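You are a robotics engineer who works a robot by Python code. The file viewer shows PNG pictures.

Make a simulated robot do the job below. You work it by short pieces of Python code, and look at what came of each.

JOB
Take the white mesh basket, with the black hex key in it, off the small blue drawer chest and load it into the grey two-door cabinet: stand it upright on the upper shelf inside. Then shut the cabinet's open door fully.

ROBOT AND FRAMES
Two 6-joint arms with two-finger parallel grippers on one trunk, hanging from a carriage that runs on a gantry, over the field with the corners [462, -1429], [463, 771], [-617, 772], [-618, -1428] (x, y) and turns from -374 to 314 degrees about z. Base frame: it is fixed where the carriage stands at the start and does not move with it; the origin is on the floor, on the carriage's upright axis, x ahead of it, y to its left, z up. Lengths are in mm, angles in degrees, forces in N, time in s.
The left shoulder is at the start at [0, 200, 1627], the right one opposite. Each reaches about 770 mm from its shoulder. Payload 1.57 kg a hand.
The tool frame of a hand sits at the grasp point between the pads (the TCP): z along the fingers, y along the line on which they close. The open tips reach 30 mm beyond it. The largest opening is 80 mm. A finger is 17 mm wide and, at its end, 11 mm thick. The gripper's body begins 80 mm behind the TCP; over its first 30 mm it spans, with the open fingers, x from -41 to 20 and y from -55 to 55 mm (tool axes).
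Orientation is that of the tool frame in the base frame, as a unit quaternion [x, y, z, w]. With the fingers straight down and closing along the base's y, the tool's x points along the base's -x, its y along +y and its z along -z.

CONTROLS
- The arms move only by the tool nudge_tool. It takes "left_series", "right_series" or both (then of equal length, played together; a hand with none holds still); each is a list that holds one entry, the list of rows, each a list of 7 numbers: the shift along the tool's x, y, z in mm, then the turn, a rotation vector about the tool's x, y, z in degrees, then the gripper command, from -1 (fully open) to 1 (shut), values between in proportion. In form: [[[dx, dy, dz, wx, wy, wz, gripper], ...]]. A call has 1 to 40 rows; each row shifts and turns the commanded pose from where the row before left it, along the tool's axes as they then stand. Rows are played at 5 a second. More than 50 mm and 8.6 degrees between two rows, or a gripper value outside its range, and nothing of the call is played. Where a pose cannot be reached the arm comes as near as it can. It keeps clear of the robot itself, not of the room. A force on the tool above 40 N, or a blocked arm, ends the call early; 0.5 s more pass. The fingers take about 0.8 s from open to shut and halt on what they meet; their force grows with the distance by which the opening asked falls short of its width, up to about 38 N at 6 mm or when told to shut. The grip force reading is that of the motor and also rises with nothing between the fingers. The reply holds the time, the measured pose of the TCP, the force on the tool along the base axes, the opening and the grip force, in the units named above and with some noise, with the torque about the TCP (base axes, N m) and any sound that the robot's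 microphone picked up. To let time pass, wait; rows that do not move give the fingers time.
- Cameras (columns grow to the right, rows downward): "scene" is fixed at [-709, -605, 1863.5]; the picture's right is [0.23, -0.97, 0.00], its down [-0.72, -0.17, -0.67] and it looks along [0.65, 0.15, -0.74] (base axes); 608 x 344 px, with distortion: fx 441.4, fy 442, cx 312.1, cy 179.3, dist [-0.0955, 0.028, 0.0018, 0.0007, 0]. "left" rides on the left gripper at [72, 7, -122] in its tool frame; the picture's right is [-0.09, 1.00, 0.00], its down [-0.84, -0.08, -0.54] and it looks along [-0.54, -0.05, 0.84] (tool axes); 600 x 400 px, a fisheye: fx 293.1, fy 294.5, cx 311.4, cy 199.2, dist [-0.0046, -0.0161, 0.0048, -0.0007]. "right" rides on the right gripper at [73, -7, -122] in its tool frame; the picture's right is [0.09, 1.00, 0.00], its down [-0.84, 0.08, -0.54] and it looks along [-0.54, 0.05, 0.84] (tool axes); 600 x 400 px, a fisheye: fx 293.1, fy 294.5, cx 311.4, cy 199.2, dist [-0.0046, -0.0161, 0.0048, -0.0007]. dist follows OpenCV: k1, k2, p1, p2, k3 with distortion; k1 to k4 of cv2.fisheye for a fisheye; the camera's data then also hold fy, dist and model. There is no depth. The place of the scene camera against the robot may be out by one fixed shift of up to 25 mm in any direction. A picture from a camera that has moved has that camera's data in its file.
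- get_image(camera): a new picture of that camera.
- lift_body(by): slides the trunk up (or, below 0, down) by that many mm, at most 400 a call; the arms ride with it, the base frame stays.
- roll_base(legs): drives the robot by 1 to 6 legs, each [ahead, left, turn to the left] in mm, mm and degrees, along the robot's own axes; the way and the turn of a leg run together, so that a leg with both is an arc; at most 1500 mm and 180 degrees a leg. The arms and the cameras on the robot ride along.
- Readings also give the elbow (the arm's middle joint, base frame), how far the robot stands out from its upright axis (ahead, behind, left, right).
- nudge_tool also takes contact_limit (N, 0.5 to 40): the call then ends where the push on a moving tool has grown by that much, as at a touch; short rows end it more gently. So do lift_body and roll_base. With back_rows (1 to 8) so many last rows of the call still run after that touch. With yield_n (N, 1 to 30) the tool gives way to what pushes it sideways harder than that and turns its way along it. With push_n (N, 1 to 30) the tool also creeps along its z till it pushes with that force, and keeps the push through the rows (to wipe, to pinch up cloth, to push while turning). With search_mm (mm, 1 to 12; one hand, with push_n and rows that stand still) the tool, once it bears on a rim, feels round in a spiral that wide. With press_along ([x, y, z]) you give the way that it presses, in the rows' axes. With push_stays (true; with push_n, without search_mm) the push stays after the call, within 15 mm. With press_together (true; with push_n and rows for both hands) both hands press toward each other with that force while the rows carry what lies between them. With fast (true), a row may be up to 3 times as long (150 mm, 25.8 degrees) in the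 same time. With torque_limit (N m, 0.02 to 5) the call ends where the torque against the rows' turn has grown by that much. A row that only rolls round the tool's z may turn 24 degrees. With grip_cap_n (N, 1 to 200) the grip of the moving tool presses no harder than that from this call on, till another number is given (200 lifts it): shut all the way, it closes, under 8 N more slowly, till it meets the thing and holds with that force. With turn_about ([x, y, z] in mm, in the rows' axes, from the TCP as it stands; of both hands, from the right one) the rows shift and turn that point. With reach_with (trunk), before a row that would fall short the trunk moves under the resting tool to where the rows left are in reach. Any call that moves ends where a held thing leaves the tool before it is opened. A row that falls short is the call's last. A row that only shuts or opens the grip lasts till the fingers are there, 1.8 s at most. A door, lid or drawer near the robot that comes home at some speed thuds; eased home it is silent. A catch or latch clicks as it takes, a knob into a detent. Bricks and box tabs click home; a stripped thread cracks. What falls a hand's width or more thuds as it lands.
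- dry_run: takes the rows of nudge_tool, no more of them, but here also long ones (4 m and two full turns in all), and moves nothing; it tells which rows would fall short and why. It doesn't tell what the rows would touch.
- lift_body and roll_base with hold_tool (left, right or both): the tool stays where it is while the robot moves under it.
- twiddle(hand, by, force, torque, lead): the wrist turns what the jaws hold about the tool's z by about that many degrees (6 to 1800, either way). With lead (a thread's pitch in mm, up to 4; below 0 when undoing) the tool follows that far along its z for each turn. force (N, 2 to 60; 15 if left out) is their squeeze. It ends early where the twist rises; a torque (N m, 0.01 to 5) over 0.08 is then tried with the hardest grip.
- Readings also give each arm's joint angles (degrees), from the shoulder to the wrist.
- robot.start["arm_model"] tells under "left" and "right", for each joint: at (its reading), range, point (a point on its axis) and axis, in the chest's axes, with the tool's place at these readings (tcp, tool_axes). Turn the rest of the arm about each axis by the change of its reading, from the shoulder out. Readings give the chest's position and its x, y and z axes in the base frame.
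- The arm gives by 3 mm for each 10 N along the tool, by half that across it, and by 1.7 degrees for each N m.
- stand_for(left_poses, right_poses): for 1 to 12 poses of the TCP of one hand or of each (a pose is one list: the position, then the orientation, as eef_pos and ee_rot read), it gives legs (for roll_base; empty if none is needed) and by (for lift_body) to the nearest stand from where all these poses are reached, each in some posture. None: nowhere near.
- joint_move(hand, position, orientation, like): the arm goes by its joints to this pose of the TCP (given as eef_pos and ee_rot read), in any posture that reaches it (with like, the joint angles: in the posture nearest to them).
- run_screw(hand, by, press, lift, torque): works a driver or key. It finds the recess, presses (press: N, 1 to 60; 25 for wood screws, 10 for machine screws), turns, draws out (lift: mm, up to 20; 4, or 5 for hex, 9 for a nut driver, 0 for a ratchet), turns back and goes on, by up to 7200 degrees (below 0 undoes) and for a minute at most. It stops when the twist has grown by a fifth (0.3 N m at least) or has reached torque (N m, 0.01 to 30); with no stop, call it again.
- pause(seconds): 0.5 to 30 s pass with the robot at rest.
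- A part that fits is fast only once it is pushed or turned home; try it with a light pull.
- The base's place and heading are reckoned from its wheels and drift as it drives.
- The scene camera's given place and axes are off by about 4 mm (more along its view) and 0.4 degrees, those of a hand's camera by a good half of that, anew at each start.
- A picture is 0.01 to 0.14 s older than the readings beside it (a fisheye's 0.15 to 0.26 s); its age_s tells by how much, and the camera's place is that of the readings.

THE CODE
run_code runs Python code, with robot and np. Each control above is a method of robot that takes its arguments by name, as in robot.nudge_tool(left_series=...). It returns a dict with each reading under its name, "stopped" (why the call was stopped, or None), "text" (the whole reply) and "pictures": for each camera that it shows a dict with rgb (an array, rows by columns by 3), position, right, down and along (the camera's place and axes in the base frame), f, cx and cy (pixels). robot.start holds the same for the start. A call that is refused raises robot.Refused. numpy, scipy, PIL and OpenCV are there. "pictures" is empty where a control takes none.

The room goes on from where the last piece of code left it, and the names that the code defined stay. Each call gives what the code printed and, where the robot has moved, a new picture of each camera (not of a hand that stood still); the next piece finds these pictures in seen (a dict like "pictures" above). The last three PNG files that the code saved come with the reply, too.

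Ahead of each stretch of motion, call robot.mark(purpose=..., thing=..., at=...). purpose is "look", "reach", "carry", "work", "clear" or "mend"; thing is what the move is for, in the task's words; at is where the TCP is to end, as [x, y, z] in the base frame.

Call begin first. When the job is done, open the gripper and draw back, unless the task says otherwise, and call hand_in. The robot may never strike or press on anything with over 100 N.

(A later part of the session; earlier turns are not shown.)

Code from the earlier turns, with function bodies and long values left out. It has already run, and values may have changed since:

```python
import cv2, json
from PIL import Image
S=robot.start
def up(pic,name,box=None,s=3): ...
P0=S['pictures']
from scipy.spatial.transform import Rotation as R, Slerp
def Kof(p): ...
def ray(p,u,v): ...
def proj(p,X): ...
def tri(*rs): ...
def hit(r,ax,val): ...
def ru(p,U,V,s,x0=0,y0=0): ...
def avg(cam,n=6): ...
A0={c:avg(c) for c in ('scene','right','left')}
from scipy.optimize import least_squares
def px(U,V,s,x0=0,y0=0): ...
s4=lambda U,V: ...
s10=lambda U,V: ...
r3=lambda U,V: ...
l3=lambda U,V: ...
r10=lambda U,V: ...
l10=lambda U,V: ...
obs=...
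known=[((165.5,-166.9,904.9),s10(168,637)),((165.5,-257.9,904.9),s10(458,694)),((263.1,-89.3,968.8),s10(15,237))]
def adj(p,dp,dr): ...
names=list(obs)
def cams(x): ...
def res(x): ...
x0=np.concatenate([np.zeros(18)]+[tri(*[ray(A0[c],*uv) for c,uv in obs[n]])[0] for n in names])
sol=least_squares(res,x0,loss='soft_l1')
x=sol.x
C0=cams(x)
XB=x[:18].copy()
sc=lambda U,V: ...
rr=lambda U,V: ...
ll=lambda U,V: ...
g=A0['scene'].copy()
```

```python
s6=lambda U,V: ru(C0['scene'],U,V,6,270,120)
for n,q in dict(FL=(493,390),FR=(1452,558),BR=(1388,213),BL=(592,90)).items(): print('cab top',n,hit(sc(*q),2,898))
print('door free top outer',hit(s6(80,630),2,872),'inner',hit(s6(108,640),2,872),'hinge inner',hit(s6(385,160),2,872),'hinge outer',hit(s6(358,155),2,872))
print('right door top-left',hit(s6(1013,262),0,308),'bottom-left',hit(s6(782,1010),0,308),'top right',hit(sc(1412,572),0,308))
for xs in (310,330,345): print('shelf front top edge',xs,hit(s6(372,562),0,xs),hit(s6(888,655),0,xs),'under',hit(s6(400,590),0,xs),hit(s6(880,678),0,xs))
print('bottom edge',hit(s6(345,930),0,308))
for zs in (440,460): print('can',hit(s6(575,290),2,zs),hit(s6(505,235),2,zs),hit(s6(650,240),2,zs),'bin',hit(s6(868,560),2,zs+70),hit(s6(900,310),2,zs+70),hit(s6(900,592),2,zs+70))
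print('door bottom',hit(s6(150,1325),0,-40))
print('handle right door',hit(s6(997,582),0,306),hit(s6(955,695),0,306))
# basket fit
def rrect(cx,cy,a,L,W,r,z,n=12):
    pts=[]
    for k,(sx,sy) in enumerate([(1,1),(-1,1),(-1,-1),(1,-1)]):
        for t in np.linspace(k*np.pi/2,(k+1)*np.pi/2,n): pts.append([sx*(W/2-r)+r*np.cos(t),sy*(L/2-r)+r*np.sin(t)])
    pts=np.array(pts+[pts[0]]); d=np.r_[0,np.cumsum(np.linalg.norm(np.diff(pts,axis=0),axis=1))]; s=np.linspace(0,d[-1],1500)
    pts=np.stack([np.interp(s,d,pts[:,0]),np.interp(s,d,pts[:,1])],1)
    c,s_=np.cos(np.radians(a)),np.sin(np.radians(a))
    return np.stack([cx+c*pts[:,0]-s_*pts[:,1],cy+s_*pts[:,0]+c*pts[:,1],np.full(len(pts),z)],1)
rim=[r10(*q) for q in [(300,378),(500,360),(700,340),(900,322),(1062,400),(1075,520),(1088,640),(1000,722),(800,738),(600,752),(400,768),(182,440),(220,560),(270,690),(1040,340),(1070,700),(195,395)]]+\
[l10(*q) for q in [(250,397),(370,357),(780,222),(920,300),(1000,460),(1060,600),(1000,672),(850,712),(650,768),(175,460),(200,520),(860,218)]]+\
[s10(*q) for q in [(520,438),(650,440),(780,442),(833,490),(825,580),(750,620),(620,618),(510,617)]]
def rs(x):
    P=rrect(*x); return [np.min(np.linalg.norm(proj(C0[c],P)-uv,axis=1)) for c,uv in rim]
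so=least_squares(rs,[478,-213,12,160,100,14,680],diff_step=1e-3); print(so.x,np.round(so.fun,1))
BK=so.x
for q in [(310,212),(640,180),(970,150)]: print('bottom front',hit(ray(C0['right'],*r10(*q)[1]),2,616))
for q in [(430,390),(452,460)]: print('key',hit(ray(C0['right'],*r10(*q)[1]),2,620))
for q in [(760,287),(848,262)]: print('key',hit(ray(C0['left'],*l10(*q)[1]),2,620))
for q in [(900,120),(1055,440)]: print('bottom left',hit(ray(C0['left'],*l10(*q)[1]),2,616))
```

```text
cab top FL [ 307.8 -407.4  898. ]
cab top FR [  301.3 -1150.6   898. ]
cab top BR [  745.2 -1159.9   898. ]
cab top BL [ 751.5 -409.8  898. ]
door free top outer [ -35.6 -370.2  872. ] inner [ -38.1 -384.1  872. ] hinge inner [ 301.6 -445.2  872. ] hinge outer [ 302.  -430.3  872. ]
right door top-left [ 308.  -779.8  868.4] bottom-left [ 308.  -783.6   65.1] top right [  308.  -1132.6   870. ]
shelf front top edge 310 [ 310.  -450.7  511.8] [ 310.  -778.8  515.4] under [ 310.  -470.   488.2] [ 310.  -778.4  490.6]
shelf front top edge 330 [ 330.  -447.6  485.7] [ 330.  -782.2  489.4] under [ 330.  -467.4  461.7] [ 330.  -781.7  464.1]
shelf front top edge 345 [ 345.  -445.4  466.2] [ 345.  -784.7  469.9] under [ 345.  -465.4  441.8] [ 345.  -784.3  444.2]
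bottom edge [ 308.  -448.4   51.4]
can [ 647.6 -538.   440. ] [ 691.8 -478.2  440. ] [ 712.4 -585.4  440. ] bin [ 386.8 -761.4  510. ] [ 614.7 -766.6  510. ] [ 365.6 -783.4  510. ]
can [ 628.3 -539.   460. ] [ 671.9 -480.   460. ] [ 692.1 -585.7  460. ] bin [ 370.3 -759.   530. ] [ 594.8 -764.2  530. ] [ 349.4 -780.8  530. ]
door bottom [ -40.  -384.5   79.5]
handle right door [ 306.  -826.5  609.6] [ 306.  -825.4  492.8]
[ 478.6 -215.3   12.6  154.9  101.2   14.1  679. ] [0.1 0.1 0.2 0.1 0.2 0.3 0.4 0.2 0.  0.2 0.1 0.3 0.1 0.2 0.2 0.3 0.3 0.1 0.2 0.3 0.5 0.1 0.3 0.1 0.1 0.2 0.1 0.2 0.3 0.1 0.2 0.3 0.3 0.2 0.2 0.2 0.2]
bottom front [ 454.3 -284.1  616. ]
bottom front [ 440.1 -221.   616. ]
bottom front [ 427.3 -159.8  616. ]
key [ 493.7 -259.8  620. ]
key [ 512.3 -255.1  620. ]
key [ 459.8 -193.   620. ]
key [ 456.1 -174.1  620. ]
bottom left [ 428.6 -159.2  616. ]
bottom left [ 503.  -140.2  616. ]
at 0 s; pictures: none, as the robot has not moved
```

```python
AM=S['arm_model']; JI=[0,1,3,4,5,6]
def fk(h,q):
    m=AM[h]; Rm=np.eye(3); t=np.zeros(3); pts=[]
    for i in range(7):
        p=np.array(m['point'][i]); pts.append(Rm@p+t)
        if i==2: continue
        a=np.array(m['axis'][i]); a=a/np.linalg.norm(a); Ri=R.from_rotvec(a*np.radians(q[i]-m['at'][i])).as_matrix()
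        t=t+Rm@(p-Ri@p); Rm=Rm@Ri
    return Rm@np.array(m['tcp'])+t, Rm@np.array(m['tool_axes']).T, np.array(pts)
def ik(h,p,Rm,q0):
    rg=np.array(AM[h]['range'])[JI]
    def f(x):
        q=np.zeros(7); q[JI]=x; a,b,_=fk(h,q)
        return np.r_[a-p,200*R.from_matrix(b@Rm.T).as_rotvec()]
    s=least_squares(f,np.clip(np.array(q0)[JI],rg[:,0]+.01,rg[:,1]-.01),bounds=(rg[:,0],rg[:,1]),max_nfev=60)
    q=np.zeros(7); q[JI]=s.x; return q,np.linalg.norm(s.fun)
DOWN=R.from_quat([0,1,0,0])
def ori(yaw,pitch,lean=0,roll=0):
    # pitch: fingers from straight down toward ahead; lean>0: top of the hand leans to the left
    return R.from_euler('z',yaw,degrees=True)*R.from_euler('x',-lean,degrees=True)*R.from_euler('y',-pitch,degrees=True)*DOWN*R.from_euler('z',roll,degrees=True)
print(ori(0,45,7).as_matrix().round(2).tolist())
HINGE=np.array([305.,-437.])
def boxd(P,lo,hi):
    c=(np.array(lo)+hi)/2; e=(np.array(hi)-lo)/2; d=np.abs(P-c)-e
    return np.linalg.norm(np.maximum(d,0),axis=1)+np.minimum(d.max(1),0)
def doorax(a):
    a=np.radians(a); return np.array([-np.sin(a),-np.cos(a)]),np.array([-np.cos(a),np.sin(a)]) # along, outer normal
def envd(P,da=100):
    u,n=doorax(da); Q=np.stack([(P[:,:2]-HINGE)@u,(P[:,:2]-HINGE)@n,P[:,2]],1)
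    return {'chest':boxd(P,(320,-320,0),(770,-39,616)),'side':boxd(P,(302,-435,0),(750,-405,898)),'top':boxd(P,(302,-1160,868),(750,-405,905)),
    'rdoor':boxd(P,(302,-1160,0),(320,-780,898)),'rhandle':boxd(P,(262,-835,485),(305,-817,618)),'shelf':boxd(P,(325,-1160,455),(750,-430,490)),'bin':boxd(P,(345,-950,480),(600,-756,560)),
    'door':boxd(Q,(0,-8,60),(348,8,872)),'handle':boxd(Q,(290,8,485),(310,48,618))}
def spheres(h,q,chest,fingers=True):
    p,Rm,pts=fk(h,q); out=[]
    def seg(a,b,r,n,name):
        for t in np.linspace(0,1,n): out.append((a+(b-a)*t,r,name))
    seg(pts[1],pts[3],58,7,'upper'); seg(pts[3],pts[4],58,2,'elbow'); seg(pts[4],pts[5],45,5,'fore'); seg(pts[5],p-Rm[:,2]*125,42,4,'wrist')
    for x in(-41,20):
        for y in(-58,0,58):
            for z in(-80,-115): out.append((p+Rm@[x,y,z],0,'body'))
    out.append((p+Rm@[78,0,-130],28,'cam'))
    if fingers: seg(p-Rm[:,2]*80,p+Rm[:,2]*18,12,5,'finger')
    return np.array([o[0] for o in out])+chest,np.array([o[1] for o in out]),[o[2] for o in out]
def clear(h,q,chest,da=100,fingers=True):
    P,r,nm=spheres(h,q,np.array(chest),fingers); best=(1e9,)
    for k,d in envd(P,da).items():
        i=np.argmin(d-r)
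        if (d-r)[i]<best[0]: best=(round(float((d-r)[i])),k,nm[i])
    return best
def show(h,lst,q,fingers=True):
    for it in lst:
        chest,p,o=it[:3]; da=it[3] if len(it)>3 else 100
        q,e=ik(h,np.array(p)-chest,o.as_matrix(),q); print(np.array(chest),np.array(p),da,q,round(e,1),clear(h,q,chest,da,fingers))
    return q
qr=S['right_joint angles']; ql=S['left_joint angles']
G=ori(12.6,45,7)
q=show('right',[((0,0,1627),(370,-150,1140),G),((0,0,1260),(370,-150,773),G),((0,0,1260),(462,-141,672),G),((0,0,1260),(440,-141,730),G),((0,0,1260),(270,-185,790),ori(0,45,7)),
((-90,-378,1460),(180,-563,990),ori(0,45,7)),((-90,-378,1060),(180,-563,590),ori(0,45,7)),((-90,-378,1060),(300,-563,580),ori(0,45,7)),((-90,-378,1060),(430,-563,570),ori(0,45,7)),((-90,-378,1060),(430,-563,525),ori(0,45,7)),
((-90,-378,1060),(200,-570,600),ori(0,45,0)),((-90,-378,1060),(130,-700,600),ori(-30,45,0)),((-90,-378,1060),(20,-810,600),ori(-65,45,0),50)],qr)
print()
ch=(-90,-378,1060)
for r,z,y0,y1,p0,p1 in [(210,520,-70,-30,50,70),(220,560,-65,-35,55,70)]:
    L=[]
    for a in np.linspace(100,0,9):
        u,n=doorax(a); t=1-a/100; o=ori(y0+(y1-y0)*t,p0+(p1-p0)*t); tip=np.r_[HINGE+u*r+n*14,z]
        L.append((ch,tip-o.apply([0,0,30]),o,a))
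    show('left',L,[0,0,0,70,0,-30,0],False); print()
```

```text
[[-0.71, 0.0, 0.71], [-0.09, 0.99, -0.09], [-0.7, -0.12, -0.7]]
[   0    0 1627] [ 370 -150 1140] 100 [ -9.1 -10.6   0.  102.6  -3.4 -46.7  -5.1] 0.0 (327, 'top', 'finger')
[   0    0 1260] [ 370 -150  773] 100 [ -9.1 -10.6   0.  102.6  -3.4 -46.7  -5.1] 0.0 (128, 'door', 'upper')
[   0    0 1260] [ 462 -141  672] 100 [ -8.1  17.4   0.   41.2  -7.5 -13.3  -0.9] 0.0 (31, 'chest', 'finger')
[   0    0 1260] [ 440 -141  730] 100 [ -8.7   4.6   0.   75.6  -3.8 -34.9  -4.6] 0.0 (89, 'chest', 'finger')
[   0    0 1260] [ 270 -185  790] 100 [-17.1 -29.4   0.  119.8 -22.3 -49.8  22.3] 0.0 (115, 'door', 'elbow')
[ -90 -378 1460] [ 180 -563  990] 100 [-17.1 -29.4   0.  119.8 -22.3 -49.8  22.3] 0.0 (119, 'top', 'finger')
[ -90 -378 1060] [ 180 -563  590] 100 [-17.1 -29.4   0.  119.8 -22.3 -49.8  22.3] 0.0 (76, 'door', 'body')
[ -90 -378 1060] [ 300 -563  580] 100 [ -8.4  -7.    0.  100.8 -14.2 -50.4  10.2] 0.0 (55, 'door', 'body')
[ -90 -378 1060] [ 430 -563  570] 100 [ -5.4  19.4   0.   64.7 -13.7 -40.1   9.4] 0.0 (55, 'shelf', 'finger')
[ -90 -378 1060] [ 430 -563  525] 100 [ -5.4  24.1   0.   45.1 -20.4 -25.9  17.3] 0.0 (10, 'shelf', 'finger')
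[ -90 -378 1060] [ 200 -570  600] 100 [ -3.3 -26.6   0.  121.1  -3.1 -49.5   4.4] 0.0 (89, 'door', 'body')
[ -90 -378 1060] [ 130 -700  600] 100 [ 27.5 -34.2   0.  124.6  -2.5 -45.5   3.5] 0.0 (138, 'door', 'elbow')
[ -90 -378 1060] [  20 -810  600] 50 [ 64.1 -33.2   0.  124.2  -0.9 -46.1   1.2] 0.0 (34, 'door', 'body')

[ -90 -378 1060] [  92.8 -365.2  539.3] 100.0 [-13.2 -25.    0.  101.3  50.4 -55.  -78.7] 4.1 (3, 'handle', 'body')
[ -90 -378 1060] [  84.5 -410.6  538.3] 87.5 [-35.4 -24.6   0.   99.   44.4 -34.1 -58.1] 0.0 (3, 'handle', 'body')
[ -90 -378 1060] [  86.2 -456.5  537.2] 75.0 [-54.6 -19.8   0.   93.7  13.3 -19.5 -15.6] 0.0 (17, 'handle', 'body')
[ -90 -378 1060] [  97.8 -500.8  536.1] 62.5 [-64.7 -12.1   0.   85.3 -27.4 -18.   31.5] 0.0 (31, 'handle', 'body')
[ -90 -378 1060] [ 118.4 -541.4  535. ] 50.0 [-68.7  -2.9   0.   73.9 -53.6 -20.2  61.5] 0.0 (46, 'handle', 'body')
[ -90 -378 1060] [ 147.2 -576.3  533.9] 37.5 [-69.5   7.6   0.   58.3 -75.9 -22.3  86.7] 0.0 (61, 'handle', 'body')
[ -90 -378 1060] [ 182.7 -603.9  532.7] 25.0 [ -68.4   22.2    0.    32.1 -105.8  -26.6  120.5] 0.0 (71, 'door', 'body')
[ -90 -378 1060] [ 223.2 -623.1  531.5] 12.5 [ -65.    33.1    0.    14.4 -117.8  -28.8  134.7] 21.2 (65, 'door', 'body')
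[ -90 -378 1060] [ 266.6 -632.9  530.3] 0.0 [ -61.    35.6    0.    14.4 -114.8  -26.7  131.2] 46.3 (56, 'door', 'body')

[ -90 -378 1060] [  80.4 -362.7  577.2] 100.0 [-10.6 -31.6   0.  110.4  54.8 -54.7 -78. ] 0.0 (22, 'handle', 'body')
[ -90 -378 1060] [  72.5 -410.6  576.4] 87.5 [-43.  -30.4   0.  108.2  35.7 -26.8 -42.9] 0.0 (34, 'handle', 'body')
[ -90 -378 1060] [  75.1 -458.8  575.6] 75.0 [-62.4 -23.7   0.  102.9 -11.8 -20.9  13.6] 0.0 (39, 'handle', 'body')
[ -90 -378 1060] [  87.9 -505.1  574.7] 62.5 [-69.8 -15.    0.   95.  -35.5 -24.5  41. ] 0.0 (45, 'handle', 'body')
[ -90 -378 1060] [ 110.4 -547.3  573.9] 50.0 [-71.6  -5.7   0.   84.7 -47.7 -26.1  55. ] 0.0 (55, 'handle', 'body')
[ -90 -378 1060] [ 141.3 -583.5  573. ] 37.5 [-70.6   4.    0.   71.9 -59.5 -25.6  68. ] 0.0 (66, 'handle', 'body')
[ -90 -378 1060] [ 179.1 -611.9  572.1] 25.0 [-68.3  14.4   0.   55.5 -76.6 -24.2  86.4] 0.0 (69, 'door', 'body')
[ -90 -378 1060] [ 222.  -631.3  571.2] 12.5 [ -65.2   29.1    0.    27.6 -109.2  -25.9  121.6] 0.0 (58, 'door', 'body')
[ -90 -378 1060] [ 267.9 -640.8  570.3] 0.0 [ -60.5   37.6    0.    14.4 -120.6  -25.6  133.4] 20.8 (47, 'door', 'body')
at 0 s; pictures: none, as the robot has not moved
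```

```python
from scipy.interpolate import CubicSpline, PchipInterpolator
ST=dict(S)
def upd(r,quiet=False):
    for k,v in r.items():
        if k!='pictures': ST[k]=v
    if not quiet: print(r['text'])
    return r
def cur(h): return np.array(ST[h+'_eef_pos'],float),R.from_quat(ST[h+'_ee_rot'])
GR={'left':-1.,'right':-1.}
def gcmd(gap): return float(np.clip(1-gap/40.,-1,1))
def ease(n,a=0.25):
    t=(np.arange(n)+.5)/n; v=np.minimum(1,np.minimum(t,1-t)/a); s=np.cumsum(v); return s/s[-1]
def poses(h,wps,n):
    p0,r0=cur(h); P=np.array([p0]+[w[0] for w in wps],float); Rs=R.concatenate([r0]+[w[1] for w in wps])
    d=[max(np.linalg.norm(P[i+1]-P[i]),np.degrees((Rs[i].inv()*Rs[i+1]).magnitude())*4,1e-3) for i in range(len(wps))]
    s=np.r_[0,np.cumsum(d)]; s/=s[-1]; f=PchipInterpolator(s,P); sl=Slerp(s,Rs); e=np.clip(ease(n),0,1)
    return [(f(t),sl(t)) for t in e]
def torows(h,ps,g=None):
    p,r=cur(h); rows=[]
    for i,(p1,r1) in enumerate(ps):
        gi=GR[h] if g is None else (g[i] if hasattr(g,'__len__') else g)
        rows.append([float(v) for v in np.r_[r.inv().apply(p1-p),np.degrees((r.inv()*r1).as_rotvec()),gi]]); p,r=p1,r1
    return rows
def check(h,ps,da=100,fingers=True,v=False):
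    q=ST[h+'_joint angles']; ch=np.array(ST['chest position']); worst=(1e9,); em=0
    for i,(p,r) in enumerate(ps):
        q,e=ik(h,p-ch,r.as_matrix(),q); c=clear(h,q,ch,da[i] if hasattr(da,'__len__') else da,fingers); em=max(em,e)
        if v: print(p,q,round(e,1),c)
        if c[0]<worst[0]: worst=c
    rows=np.array(torows(h,ps)); print(h,'ik err',round(em,1),'clear',worst,'end q',q,'max step',np.linalg.norm(rows[:,:3],axis=1).max().round(1),np.linalg.norm(rows[:,3:6],axis=1).max().round(1))
    return em,worst
def go(right=None,left=None,**kw):
    a={}
    if right is not None: a['right_series']=[right]; GR['right']=right[-1][6]
    if left is not None: a['left_series']=[left]; GR['left']=left[-1][6]
    return upd(robot.nudge_tool(**a,**kw))
G=ori(12.6,45,7)
ea=np.array([np.cos(np.radians(BK[2])),np.sin(np.radians(BK[2])),0]); eb=np.array([-ea[1],ea[0],0])
grasp=np.array([BK[0],BK[1],673])+eb*(BK[3]/2-1)-ea*3
pre=grasp-G.apply([0,0,110]); print(grasp,pre)
DZ=362
pr=poses('right',[(pre+[0,0,DZ],G)],13); pl=poses('left',[((190,130,1627-480),ori(-50,55))],13)
check('right',pr,v=True); check('left',pl,v=True)
rr_=torows('right',pr,gcmd(40)); rl_=torows('left',pl,1.0)
print(robot.dry_run(right_series=[rr_],left_series=[rl_])['text'])
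```

```text
[ 458.9 -141.3  673. ] [ 380.9 -149.   750.2]
[ 177.3 -211.4  937.7] [  4.   -6.5   0.   62.3   0.  -55.   -4.2] 0.5 (186, 'door', 'finger')
[ 187.  -208.4  946.1] [  2.9  -7.7   0.   65.8   0.1 -55.   -3.9] 1.5 (192, 'door', 'finger')
[ 203.3 -203.4  960. ] [  1.2  -9.2   0.   71.1   0.  -55.   -3.3] 2.0 (204, 'door', 'finger')
[ 224.5 -196.9  978.2] [ -0.8 -10.4   0.   76.8  -0.3 -55.   -2.7] 1.2 (216, 'top', 'finger')
[ 245.7 -190.5  996.3] [ -2.6 -11.1   0.   81.6  -0.7 -54.7  -2.2] 0.0 (221, 'top', 'finger')
[ 266.9 -184.  1014.5] [ -4.1 -11.5   0.   85.2  -1.3 -53.3  -2. ] 0.0 (230, 'top', 'finger')
[ 288.1 -177.5 1032.6] [ -5.4 -11.5   0.   88.1  -1.9 -51.6  -1.9] 0.0 (242, 'top', 'finger')
[ 309.2 -171.  1050.8] [ -6.6 -11.1   0.   90.3  -2.5 -49.5  -2.2] 0.0 (256, 'top', 'finger')
[ 330.4 -164.5 1068.9] [ -7.5 -10.4   0.   91.9  -3.  -47.1  -2.6] 0.0 (271, 'top', 'finger')
[ 351.6 -158.  1087.1] [ -8.2  -9.5   0.   92.8  -3.3 -44.4  -3.4] 0.0 (287, 'top', 'finger')
[ 367.9 -153.  1101. ] [ -8.6  -8.6   0.   93.1  -3.5 -42.1  -4.2] 0.0 (300, 'top', 'finger')
[ 377.7 -150.  1109.4] [ -8.8  -7.9   0.   93.2  -3.5 -40.6  -4.7] 0.0 (308, 'top', 'finger')
[ 380.9 -149.  1112.2] [ -8.8  -7.7   0.   93.2  -3.5 -40.1  -4.9] 0.0 (311, 'top', 'finger')
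right ik err 2.0 clear (186, 'door', 'finger') end q [ -8.8  -7.7   0.   93.2  -3.5 -40.1  -4.9] max step 28.6 4.9
[ 270.3  -41.1 1001.1] [-41.9  31.3   0.   24.4  -0.3 -55.   41.3] 1.9 (352, 'top', 'body')
[ 266.5  -32.9 1008.1] [-41.8  28.7   0.   28.5  -1.2 -55.   39.5] 15.1 (353, 'chest', 'finger')
[ 260.   -19.2 1019.8] [-41.2  11.7   0.   55.8  -2.2 -55.   35.7] 29.4 (355, 'chest', 'finger')
[ 251.7   -1.4 1035. ] [-40.   -0.8   0.   75.7  -2.6 -55.   29.7] 27.5 (380, 'chest', 'finger')
[ 243.3   16.4 1050.1] [-38.1  -8.6   0.   87.8  -2.  -55.   22.7] 19.3 (405, 'chest', 'finger')
[ 235.    34.2 1065.3] [-35.1 -14.8   0.   97.2   0.2 -55.   14. ] 8.4 (430, 'chest', 'finger')
[ 226.6   52.  1080.5] [-29.5 -20.5   0.  104.5   5.4 -53.4   1.5] 0.0 (453, 'chest', 'finger')
[ 218.3   69.8 1095.7] [-20.2 -26.3   0.  108.8  16.  -48.7 -17.9] 0.0 (473, 'chest', 'finger')
[ 209.9   87.6 1110.8] [ -5.1 -30.7   0.  111.3  32.7 -50.  -45.8] 0.0 (494, 'chest', 'finger')
[ 201.6  105.4 1126. ] [  9.5 -34.    0.  112.3  45.7 -55.  -69.9] 9.1 (512, 'chest', 'finger')
[ 195.1  119.1 1137.7] [ 14.  -36.4   0.  113.4  50.4 -55.  -79.8] 26.1 (524, 'chest', 'finger')
[ 191.3  127.3 1144.7] [ 15.8 -37.7   0.  114.3  52.4 -55.  -84.3] 37.3 (530, 'chest', 'finger')
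[ 190.  130. 1147.] [ 16.3 -38.1   0.  114.6  53.  -55.  -85.6] 41.1 (533, 'chest', 'finger')
left ik err 41.1 clear (352, 'top', 'body') end q [ 16.3 -38.1   0.  114.6  53.  -55.  -85.6] max step 24.8 7.5
left hand would fall short: row 1, 2, 3, 4, 5, 6, 7, 8, 9, 10, 11, 12, 13 (row 1: joint 5 at its end (1 is at the shoulder); short by 3.0 mm and 1.0 degrees; another posture of the arm reaches the last pose; with reach_with the robot looks for a place from which the rows are in reach)
at 0 s; pictures: scene
```

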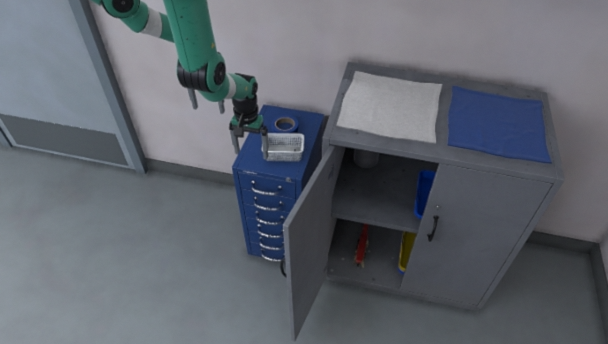

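```python
def jposes(h,p,r,n,q0=None):
    ch=np.array(ST['chest position']); qa=np.array(ST[h+'_joint angles']); qb,e=ik(h,np.array(p)-ch,r.as_matrix(),qa if q0 is None else q0); assert e<1,(e,qb)
    p0,r0=cur(h); a,b,_=fk(h,qa); dp=p0-(a+ch); dr=(r0*R.from_matrix(b).inv()).as_rotvec(); out=[]
    for t in ease(n):
        a,b,_=fk(h,qa+(qb-qa)*t); out.append((a+ch+dp*(1-t),R.from_rotvec(dr*(1-t))*R.from_matrix(b)))
    return out
pr=jposes('right',pre+[0,0,DZ],G,12); pl=jposes('left',(205,100,1100),ori(-42,48),12,[-20,-25,0,100,15,-35,-20])
check('right',pr,v=True); check('left',pl,v=True)
rr_=torows('right',pr,gcmd(40)); rl_=torows('left',pl,gcmd(2))
d=robot.dry_run(right_series=[rr_],left_series=[rl_]); print(d['text'])
```

```text
[ 178.8 -212.2  936.6] [  4.1  -6.1   0.   61.7  -0.1 -54.8  -4.3] 0.0 (185, 'door', 'finger')
[ 192.9 -211.4  942.2] [  3.4  -6.2   0.   63.5  -0.3 -53.9  -4.4] 0.0 (190, 'door', 'finger')
[ 216.1 -209.1  952.8] [  2.1  -6.4   0.   66.5  -0.6 -52.6  -4.4] 0.0 (199, 'door', 'finger')
[ 243.1 -205.   967.6] [  0.7  -6.6   0.   70.   -1.  -50.9  -4.5] 0.0 (200, 'top', 'finger')
[ 268.9 -199.6  984.5] [ -0.8  -6.7   0.   73.6  -1.4 -49.2  -4.6] 0.0 (204, 'top', 'finger')
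[ 293.4 -192.8 1003.5] [ -2.2  -6.9   0.   77.1  -1.7 -47.6  -4.6] 0.0 (215, 'top', 'finger')
[ 316.2 -184.8 1024.6] [ -3.7  -7.1   0.   80.7  -2.1 -45.9  -4.7] 0.0 (231, 'top', 'finger')
[ 337.3 -175.6 1047.5] [ -5.2  -7.3   0.   84.3  -2.5 -44.3  -4.8] 0.0 (251, 'top', 'finger')
[ 356.4 -165.6 1072.2] [ -6.6  -7.4   0.   87.8  -2.9 -42.6  -4.8] 0.0 (273, 'top', 'finger')
[ 370.7 -156.6 1094. ] [ -7.8  -7.6   0.   90.8  -3.2 -41.2  -4.9] 0.0 (293, 'top', 'finger')
[ 378.5 -151.  1107.6] [ -8.6  -7.7   0.   92.6  -3.4 -40.4  -4.9] 0.0 (306, 'top', 'finger')
[ 380.9 -149.  1112.2] [ -8.8  -7.7   0.   93.2  -3.5 -40.1  -4.9] 0.0 (311, 'top', 'finger')
right ik err 0.0 clear (185, 'door', 'finger') end q [ -8.8  -7.7   0.   93.2  -3.5 -40.1  -4.9] max step 32.8 5.3
[272.  -40.  995.8] [-41.   35.3   0.   14.4   1.  -49.1  39.7] 0.9 (353, 'top', 'body')
[272.6 -28.8 987.6] [-38.2  31.6   0.   19.5   3.8 -49.3  32.9] 0.0 (345, 'chest', 'finger')
[271.6 -10.3 977.5] [-33.5  24.    0.   30.7   8.3 -50.8  22.1] 0.0 (336, 'chest', 'finger')
[267.6  11.  971.3] [-28.   16.2   0.   41.3  13.7 -51.    9. ] 0.0 (333, 'chest', 'finger')
[260.9  30.6 971.9] [-22.4   8.7   0.   51.3  19.1 -50.9  -4. ] 0.0 (338, 'chest', 'finger')
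[252.2  48.3 979.5] [-16.8   1.2   0.   61.2  24.6 -50.7 -17.1] 0.0 (350, 'chest', 'finger')
[242.   63.7 994.2] [-11.2  -6.2   0.   70.9  30.  -50.4 -30.1] 0.0 (370, 'chest', 'finger')
[ 231.1   76.7 1015.9] [ -5.6 -13.6   0.   80.6  35.4 -50.1 -43.2] 0.0 (396, 'chest', 'finger')
[ 220.1   87.5 1044.6] [ -0.  -21.    0.   90.3  40.8 -49.8 -56.2] 0.0 (429, 'chest', 'finger')
[ 211.4   94.9 1073.6] [  4.7 -27.2   0.   98.4  45.4 -49.6 -67.1] 0.0 (461, 'chest', 'finger')
[ 206.6   98.8 1093.1] [  7.5 -30.9   0.  103.2  48.1 -49.4 -73.6] 0.0 (481, 'chest', 'finger')
[ 205.  100. 1100.] [  8.4 -32.1   0.  104.8  49.  -49.4 -75.8] 0.0 (489, 'chest', 'finger')
left ik err 0.9 clear (333, 'chest', 'finger') end q [  8.4 -32.1   0.  104.8  49.  -49.4 -75.8] max step 32.5 9.1
every row is in reach
at 0 s; pictures: scene
```

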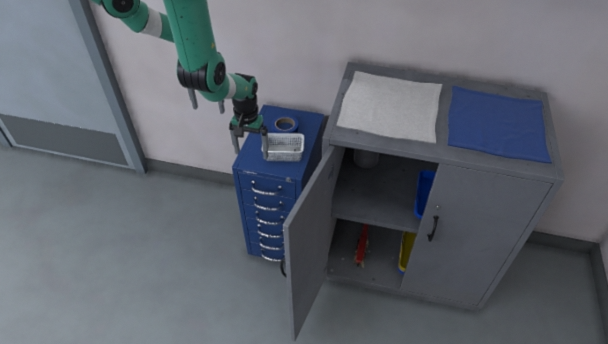

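```python
pr=jposes('right',pre+[0,0,DZ],G,13); pl=jposes('left',(210,100,1100),ori(-38,48),13,[-20,-25,0,100,15,-35,-20])
check('right',pr); check('left',pl)
robot.mark(purpose='reach',thing='white mesh basket',at=[float(v) for v in grasp])
r=go(torows('right',pr,gcmd(40)),torows('left',pl,gcmd(2)))
if r['stopped'] is None:
    dz=float(pre[2]-cur('right')[0][2]); print(dz)
    r=upd(robot.lift_body(by=dz))
```

```text
right ik err 0.0 clear (185, 'door', 'finger') end q [ -8.8  -7.7   0.   93.2  -3.5 -40.1  -4.9] max step 30.3 4.9
left ik err 125.9 clear (316, 'chest', 'finger') end q [  10.6    9.     0.     2.   123.9  -55.  -168.5] max step 32.0 7.8
clock: 3.2
left_eef_pos: [209.4, 101.8, 1101.8]
left_ee_rot: [0.298, 0.864, -0.132, 0.385]
left_wrist_force: [-0.1, 0.5, 0.1]
left_torque: [0.01, -0.02, 0.02]
left_finger_gap: 2.4
left_grip_force: 0.0
left_joint angles: [2.9, -33.0, 0.0, 105.7, 45.6, -42.7, -67.1]
left_elbow: [-137.4, 189.7, 1355.9]
right_eef_pos: [381.5, -150.7, 1112.1]
right_ee_rot: [-0.125, 0.914, -0.012, 0.385]
right_wrist_force: [-0.7, 0.3, 0.4]
right_torque: [0.0, 0.02, 0.0]
right_finger_gap: 40.1
right_grip_force: 0.0
right_joint angles: [-8.6, -7.5, 0.0, 93.1, -3.2, -40.4, -5.2]
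right_elbow: [-6.3, -201.6, 1324.6]
left joints allow a turn about the tool's z of: [100.0, -240.0]
right joints allow a turn about the tool's z of: [170.0, -160.0]
trunk travel left (down, up): [-626.0, 10.0]
robot x, y, heading: [1.6, -3.5, -0.2]
stands out: [415.0, 194.0, 266.0, 271.0]
chest position: [-0.1, 0.4, 1626.7]
chest axes: [[1.0, 0.0, 0.0], [0.0, 1.0, 0.0], [0.0, 0.0, 1.0]]
-361.89802740871903
clock: 8.3
left_eef_pos: [209.9, 100.6, 742.3]
left_ee_rot: [0.297, 0.864, -0.131, 0.384]
left_wrist_force: [-0.6, 0.6, 1.3]
left_torque: [-0.03, -0.01, 0.01]
left_finger_gap: 2.4
left_grip_force: 0.0
left_joint angles: [2.9, -33.0, 0.0, 105.9, 45.5, -42.8, -66.8]
left_elbow: [-137.8, 194.3, 991.7]
right_eef_pos: [381.1, -149.1, 749.3]
right_ee_rot: [-0.125, 0.914, -0.012, 0.385]
right_wrist_force: [-0.2, -1.2, 0.7]
right_torque: [-0.03, -0.01, -0.02]
right_finger_gap: 40.1
right_grip_force: 0.1
right_joint angles: [-8.7, -7.6, 0.0, 93.1, -3.3, -40.4, -5.1]
right_elbow: [-8.8, -202.0, 959.2]
trunk travel left (down, up): [-264.0, 372.0]
robot x, y, heading: [1.6, -3.5, -0.2]
stands out: [415.0, 194.0, 266.0, 272.0]
chest position: [0.2, 0.4, 1265.4]
chest axes: [[1.0, 0.0, 0.0], [0.0, 1.0, 0.0], [0.0, 0.0, 1.0]]
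at 8 s; pictures: scene, right, left
```

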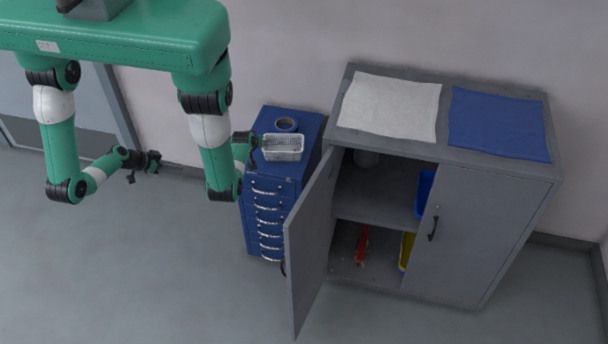

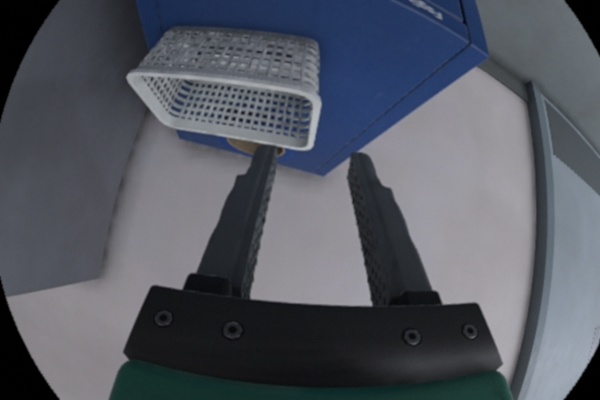

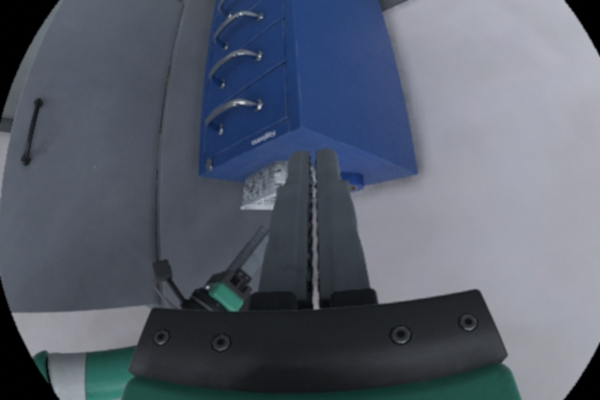

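```python
A1={c:avg(c,4) for c in ('scene','right','left')}
C1={'scene':adj(A1['scene'],XB[0:3],XB[3:6]),'right':A1['right'],'left':A1['left']}
def over(p,name,box,s,curves,gam=1):
    im=Image.fromarray((255*(p['rgb']/255.)**gam).astype(np.uint8)).crop(box); im=np.array(im.resize((im.width*s,im.height*s),Image.BICUBIC))
    for P,col in curves:
        uv=(proj(p,P)-box[:2]+.5)*s-.5
        for u,v in uv:
            if abs(u)<1e4 and abs(v)<1e4: cv2.circle(im,(int(round(u)),int(round(v))),1,col,-1)
    Image.fromarray(im).save(name)
cv=[(rrect(*BK)[::10],(255,0,0)),(rrect(BK[0],BK[1],BK[2],136,80,10,616)[::10],(0,255,0))]
over(C1['right'],'a.png',(110,10,340,170),7,cv)
over(C1['left'],'b.png',(140,130,380,330),6,cv)
over(C1['scene'],'c.png',(220,100,330,180),10,cv)
```

```text
at 8 s; pictures: a.png, b.png, c.png
```

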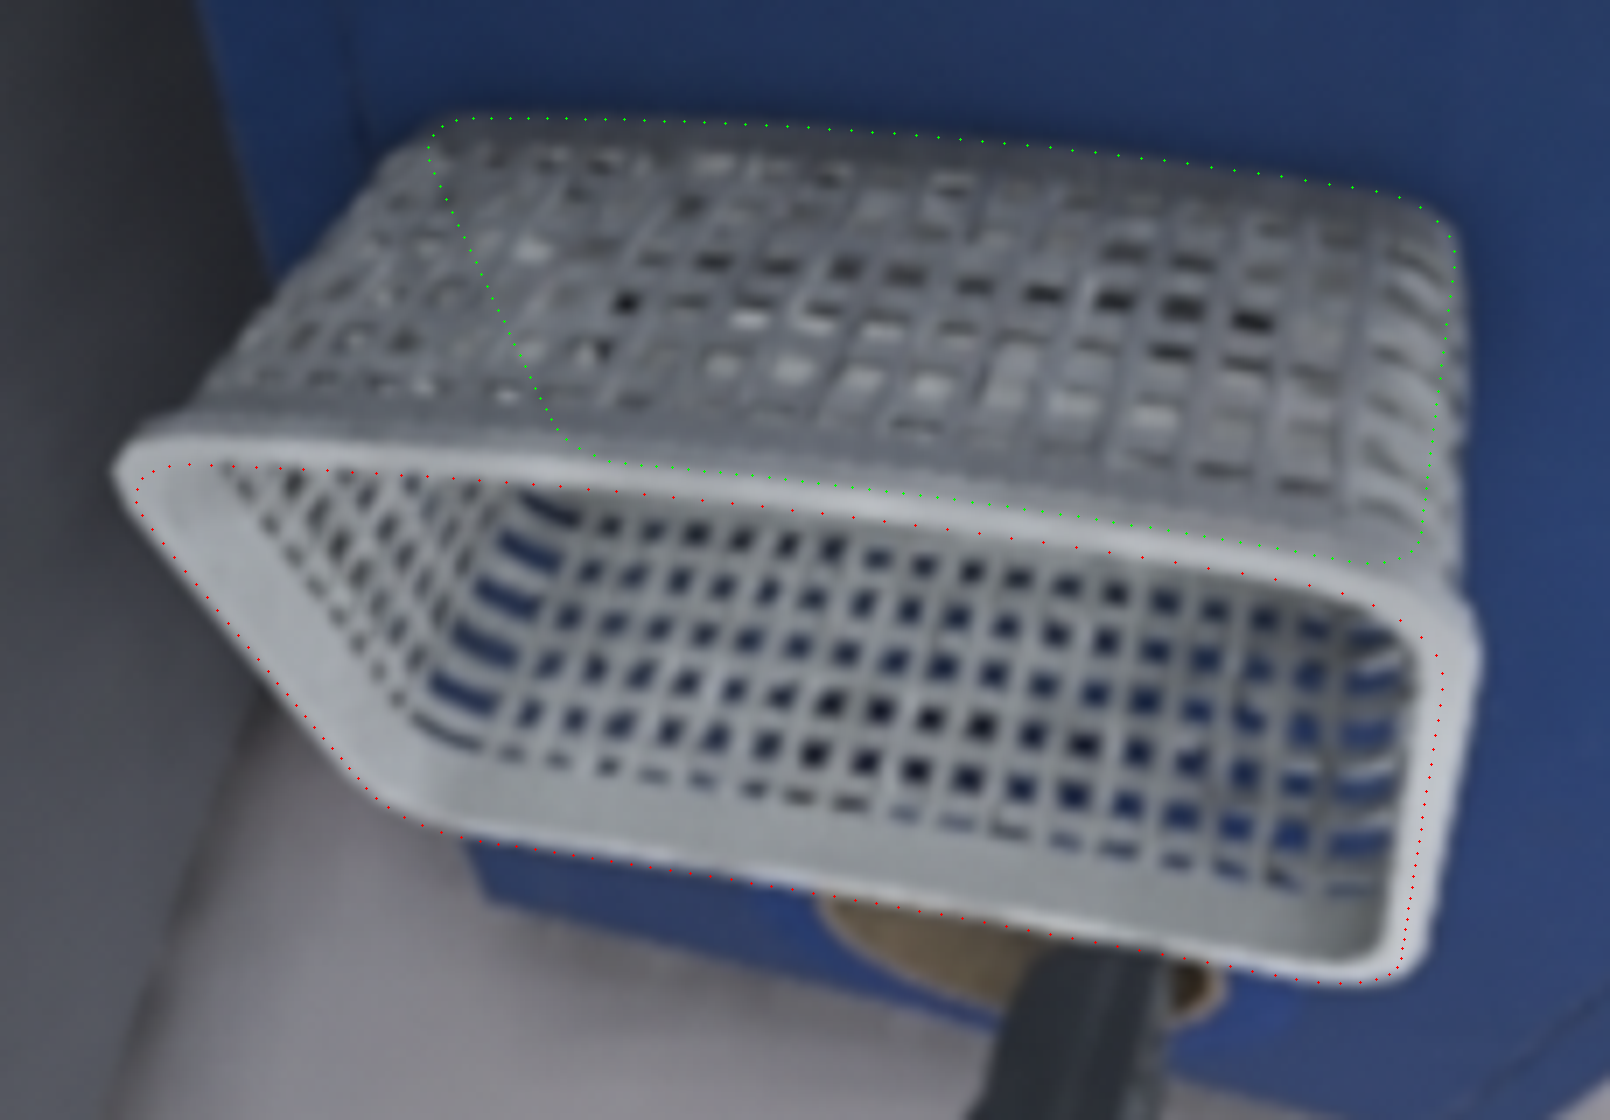

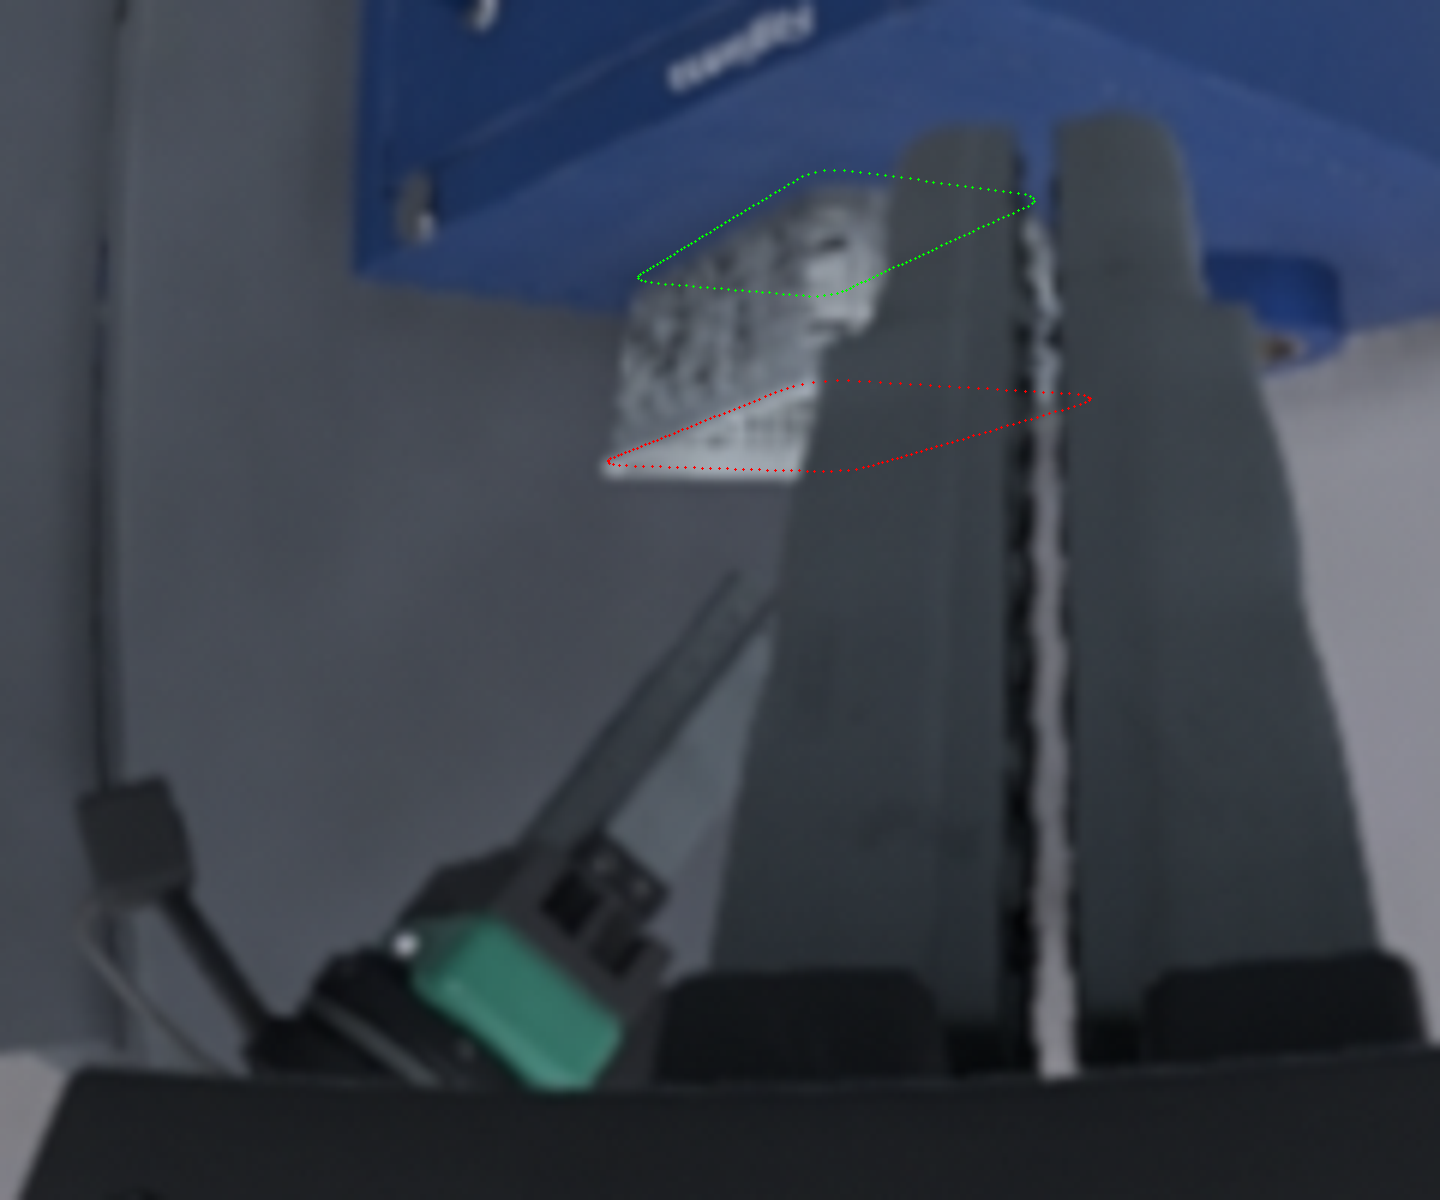

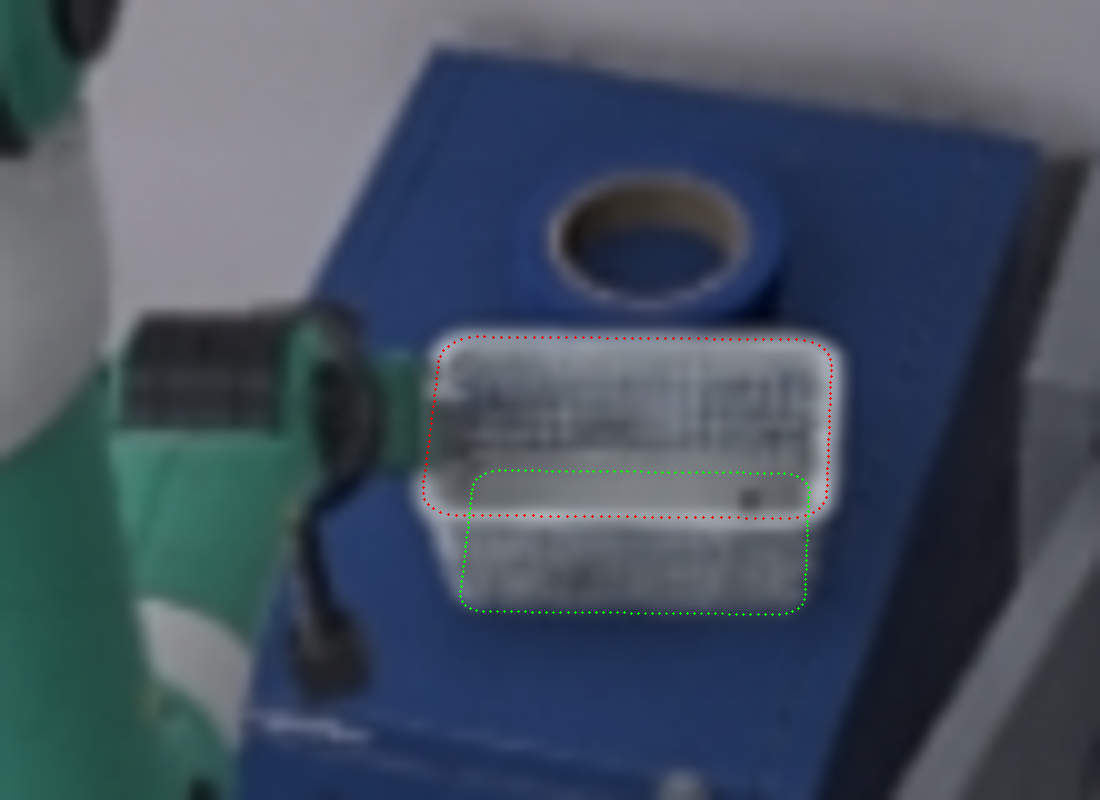

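```python
grasp=np.array([BK[0],BK[1],668])+eb*(BK[3]/2-1.0)-ea*2
print(grasp)
pr=poses('right',[(grasp,G)],8); check('right',pr)
robot.mark(purpose='reach',thing='white mesh basket',at=[float(v) for v in grasp])
rows=torows('right',pr,[gcmd(g) for g in (40,40,36,32,28,24,20,20)])+[[0,0,0,0,0,0,gcmd(20)],[0,0,0,0,0,0,1.0]]
r=go(rows)
```

```text
[ 459.9 -141.1  668. ]
right ik err 0.0 clear (27, 'chest', 'finger') end q [ -8.   19.5   0.   34.5 -11.2  -8.8   2.8] max step 18.9 0.0
clock: 11.1
left_eef_pos: [210.5, 101.2, 740.0]
left_ee_rot: [0.297, 0.864, -0.131, 0.384]
left_wrist_force: [0.3, 0.6, -0.3]
left_mean force: [0.06, -0.15, -0.17]
left_torque: [-0.01, 0.0, -0.03]
left_finger_gap: 2.4
left_grip_force: 0.0
left_joint angles: [2.9, -32.9, 0.0, 105.7, 45.6, -42.7, -67.0]
left_elbow: [-138.5, 192.3, 992.3]
right_eef_pos: [459.7, -142.4, 669.3]
right_ee_rot: [-0.125, 0.913, -0.017, 0.388]
right_wrist_force: [0.3, 0.8, -0.1]
right_mean force: [0.11, 0.09, 0.02]
right_torque: [-0.02, -0.03, 0.05]
right_finger_gap: 2.1
right_grip_force: 37.4
right_joint angles: [-8.0, 19.0, 0.0, 35.8, -11.4, -9.4, 2.8]
right_elbow: [130.6, -180.0, 989.7]
right joints allow a turn about the tool's z of: [170.0, -180.0]
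trunk travel left (down, up): [-264.0, 372.0]
robot x, y, heading: [1.6, -3.5, -0.2]
stands out: [489.0, 194.0, 266.0, 271.0]
chest position: [0.2, 0.4, 1265.3]
chest axes: [[1.0, 0.0, 0.0], [0.0, 1.0, 0.0], [0.0, 0.0, 1.0]]
at 11 s; pictures: scene, right
```

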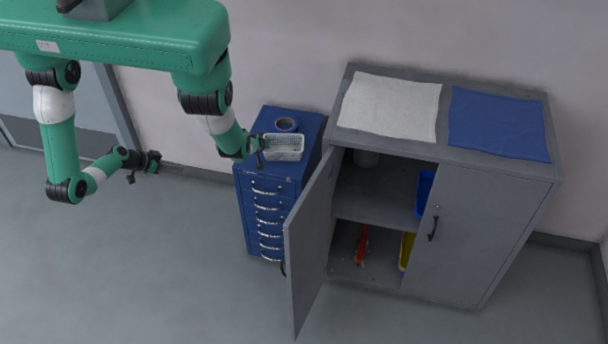

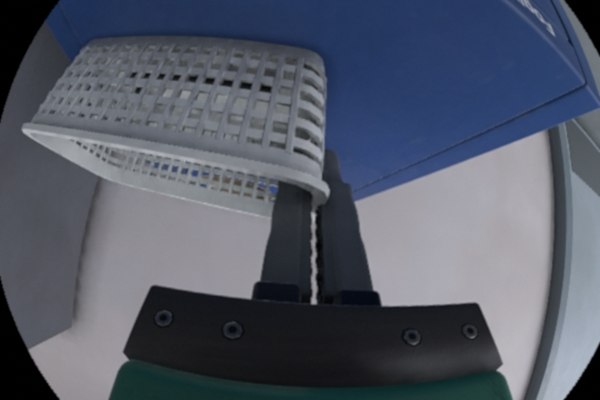

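```python
Pg=seen['right']; pg,rg=cur('right')
pr=poses('right',[(grasp+[-15,0,75],G)],7); check('right',pr)
robot.mark(purpose='carry',thing='white mesh basket with the black hex key',at=[430,-563,540])
r=go(torows('right',pr,1.0))
Pl=robot.get_image(camera='right')['pictures']['right']
im=np.vstack([Pg['rgb'][20:240,0:400],Pl['rgb'][20:240,0:400]]); Image.fromarray(im).resize((1400,1540),Image.BICUBIC).save('a.png')
up(robot.get_image(camera='left')['pictures']['left'],'b.png',(140,130,380,330),5)
```

```text
right ik err 0.0 clear (33, 'chest', 'finger') end q [ -8.4   5.1   0.   77.   -3.3 -36.7  -5.2] max step 14.2 0.1
clock: 13.1
left_eef_pos: [210.5, 101.2, 740.0]
left_ee_rot: [0.297, 0.864, -0.131, 0.384]
left_wrist_force: [0.4, 0.5, -0.4]
left_torque: [0.0, 0.02, -0.01]
left_finger_gap: 2.4
left_grip_force: 0.1
left_joint angles: [2.9, -32.9, 0.0, 105.7, 45.6, -42.7, -67.0]
left_elbow: [-138.5, 192.3, 992.3]
right_eef_pos: [445.2, -140.4, 742.9]
right_ee_rot: [-0.123, 0.915, -0.01, 0.385]
right_wrist_force: [0.4, 0.1, 0.9]
right_torque: [0.01, 0.0, 0.0]
right_finger_gap: 1.7
right_grip_force: 37.8
right_joint angles: [-8.3, 5.3, 0.0, 77.0, -2.7, -37.0, -5.5]
right_elbow: [59.4, -192.0, 965.9]
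right joints allow a turn about the tool's z of: [170.0, -160.0]
trunk travel left (down, up): [-264.0, 372.0]
robot x, y, heading: [1.6, -3.5, -0.2]
stands out: [475.0, 194.0, 266.0, 271.0]
chest position: [0.2, 0.4, 1265.3]
chest axes: [[1.0, 0.0, 0.0], [0.0, 1.0, 0.0], [0.0, 0.0, 1.0]]
at 13 s; pictures: scene, right, a.png, b.png
```

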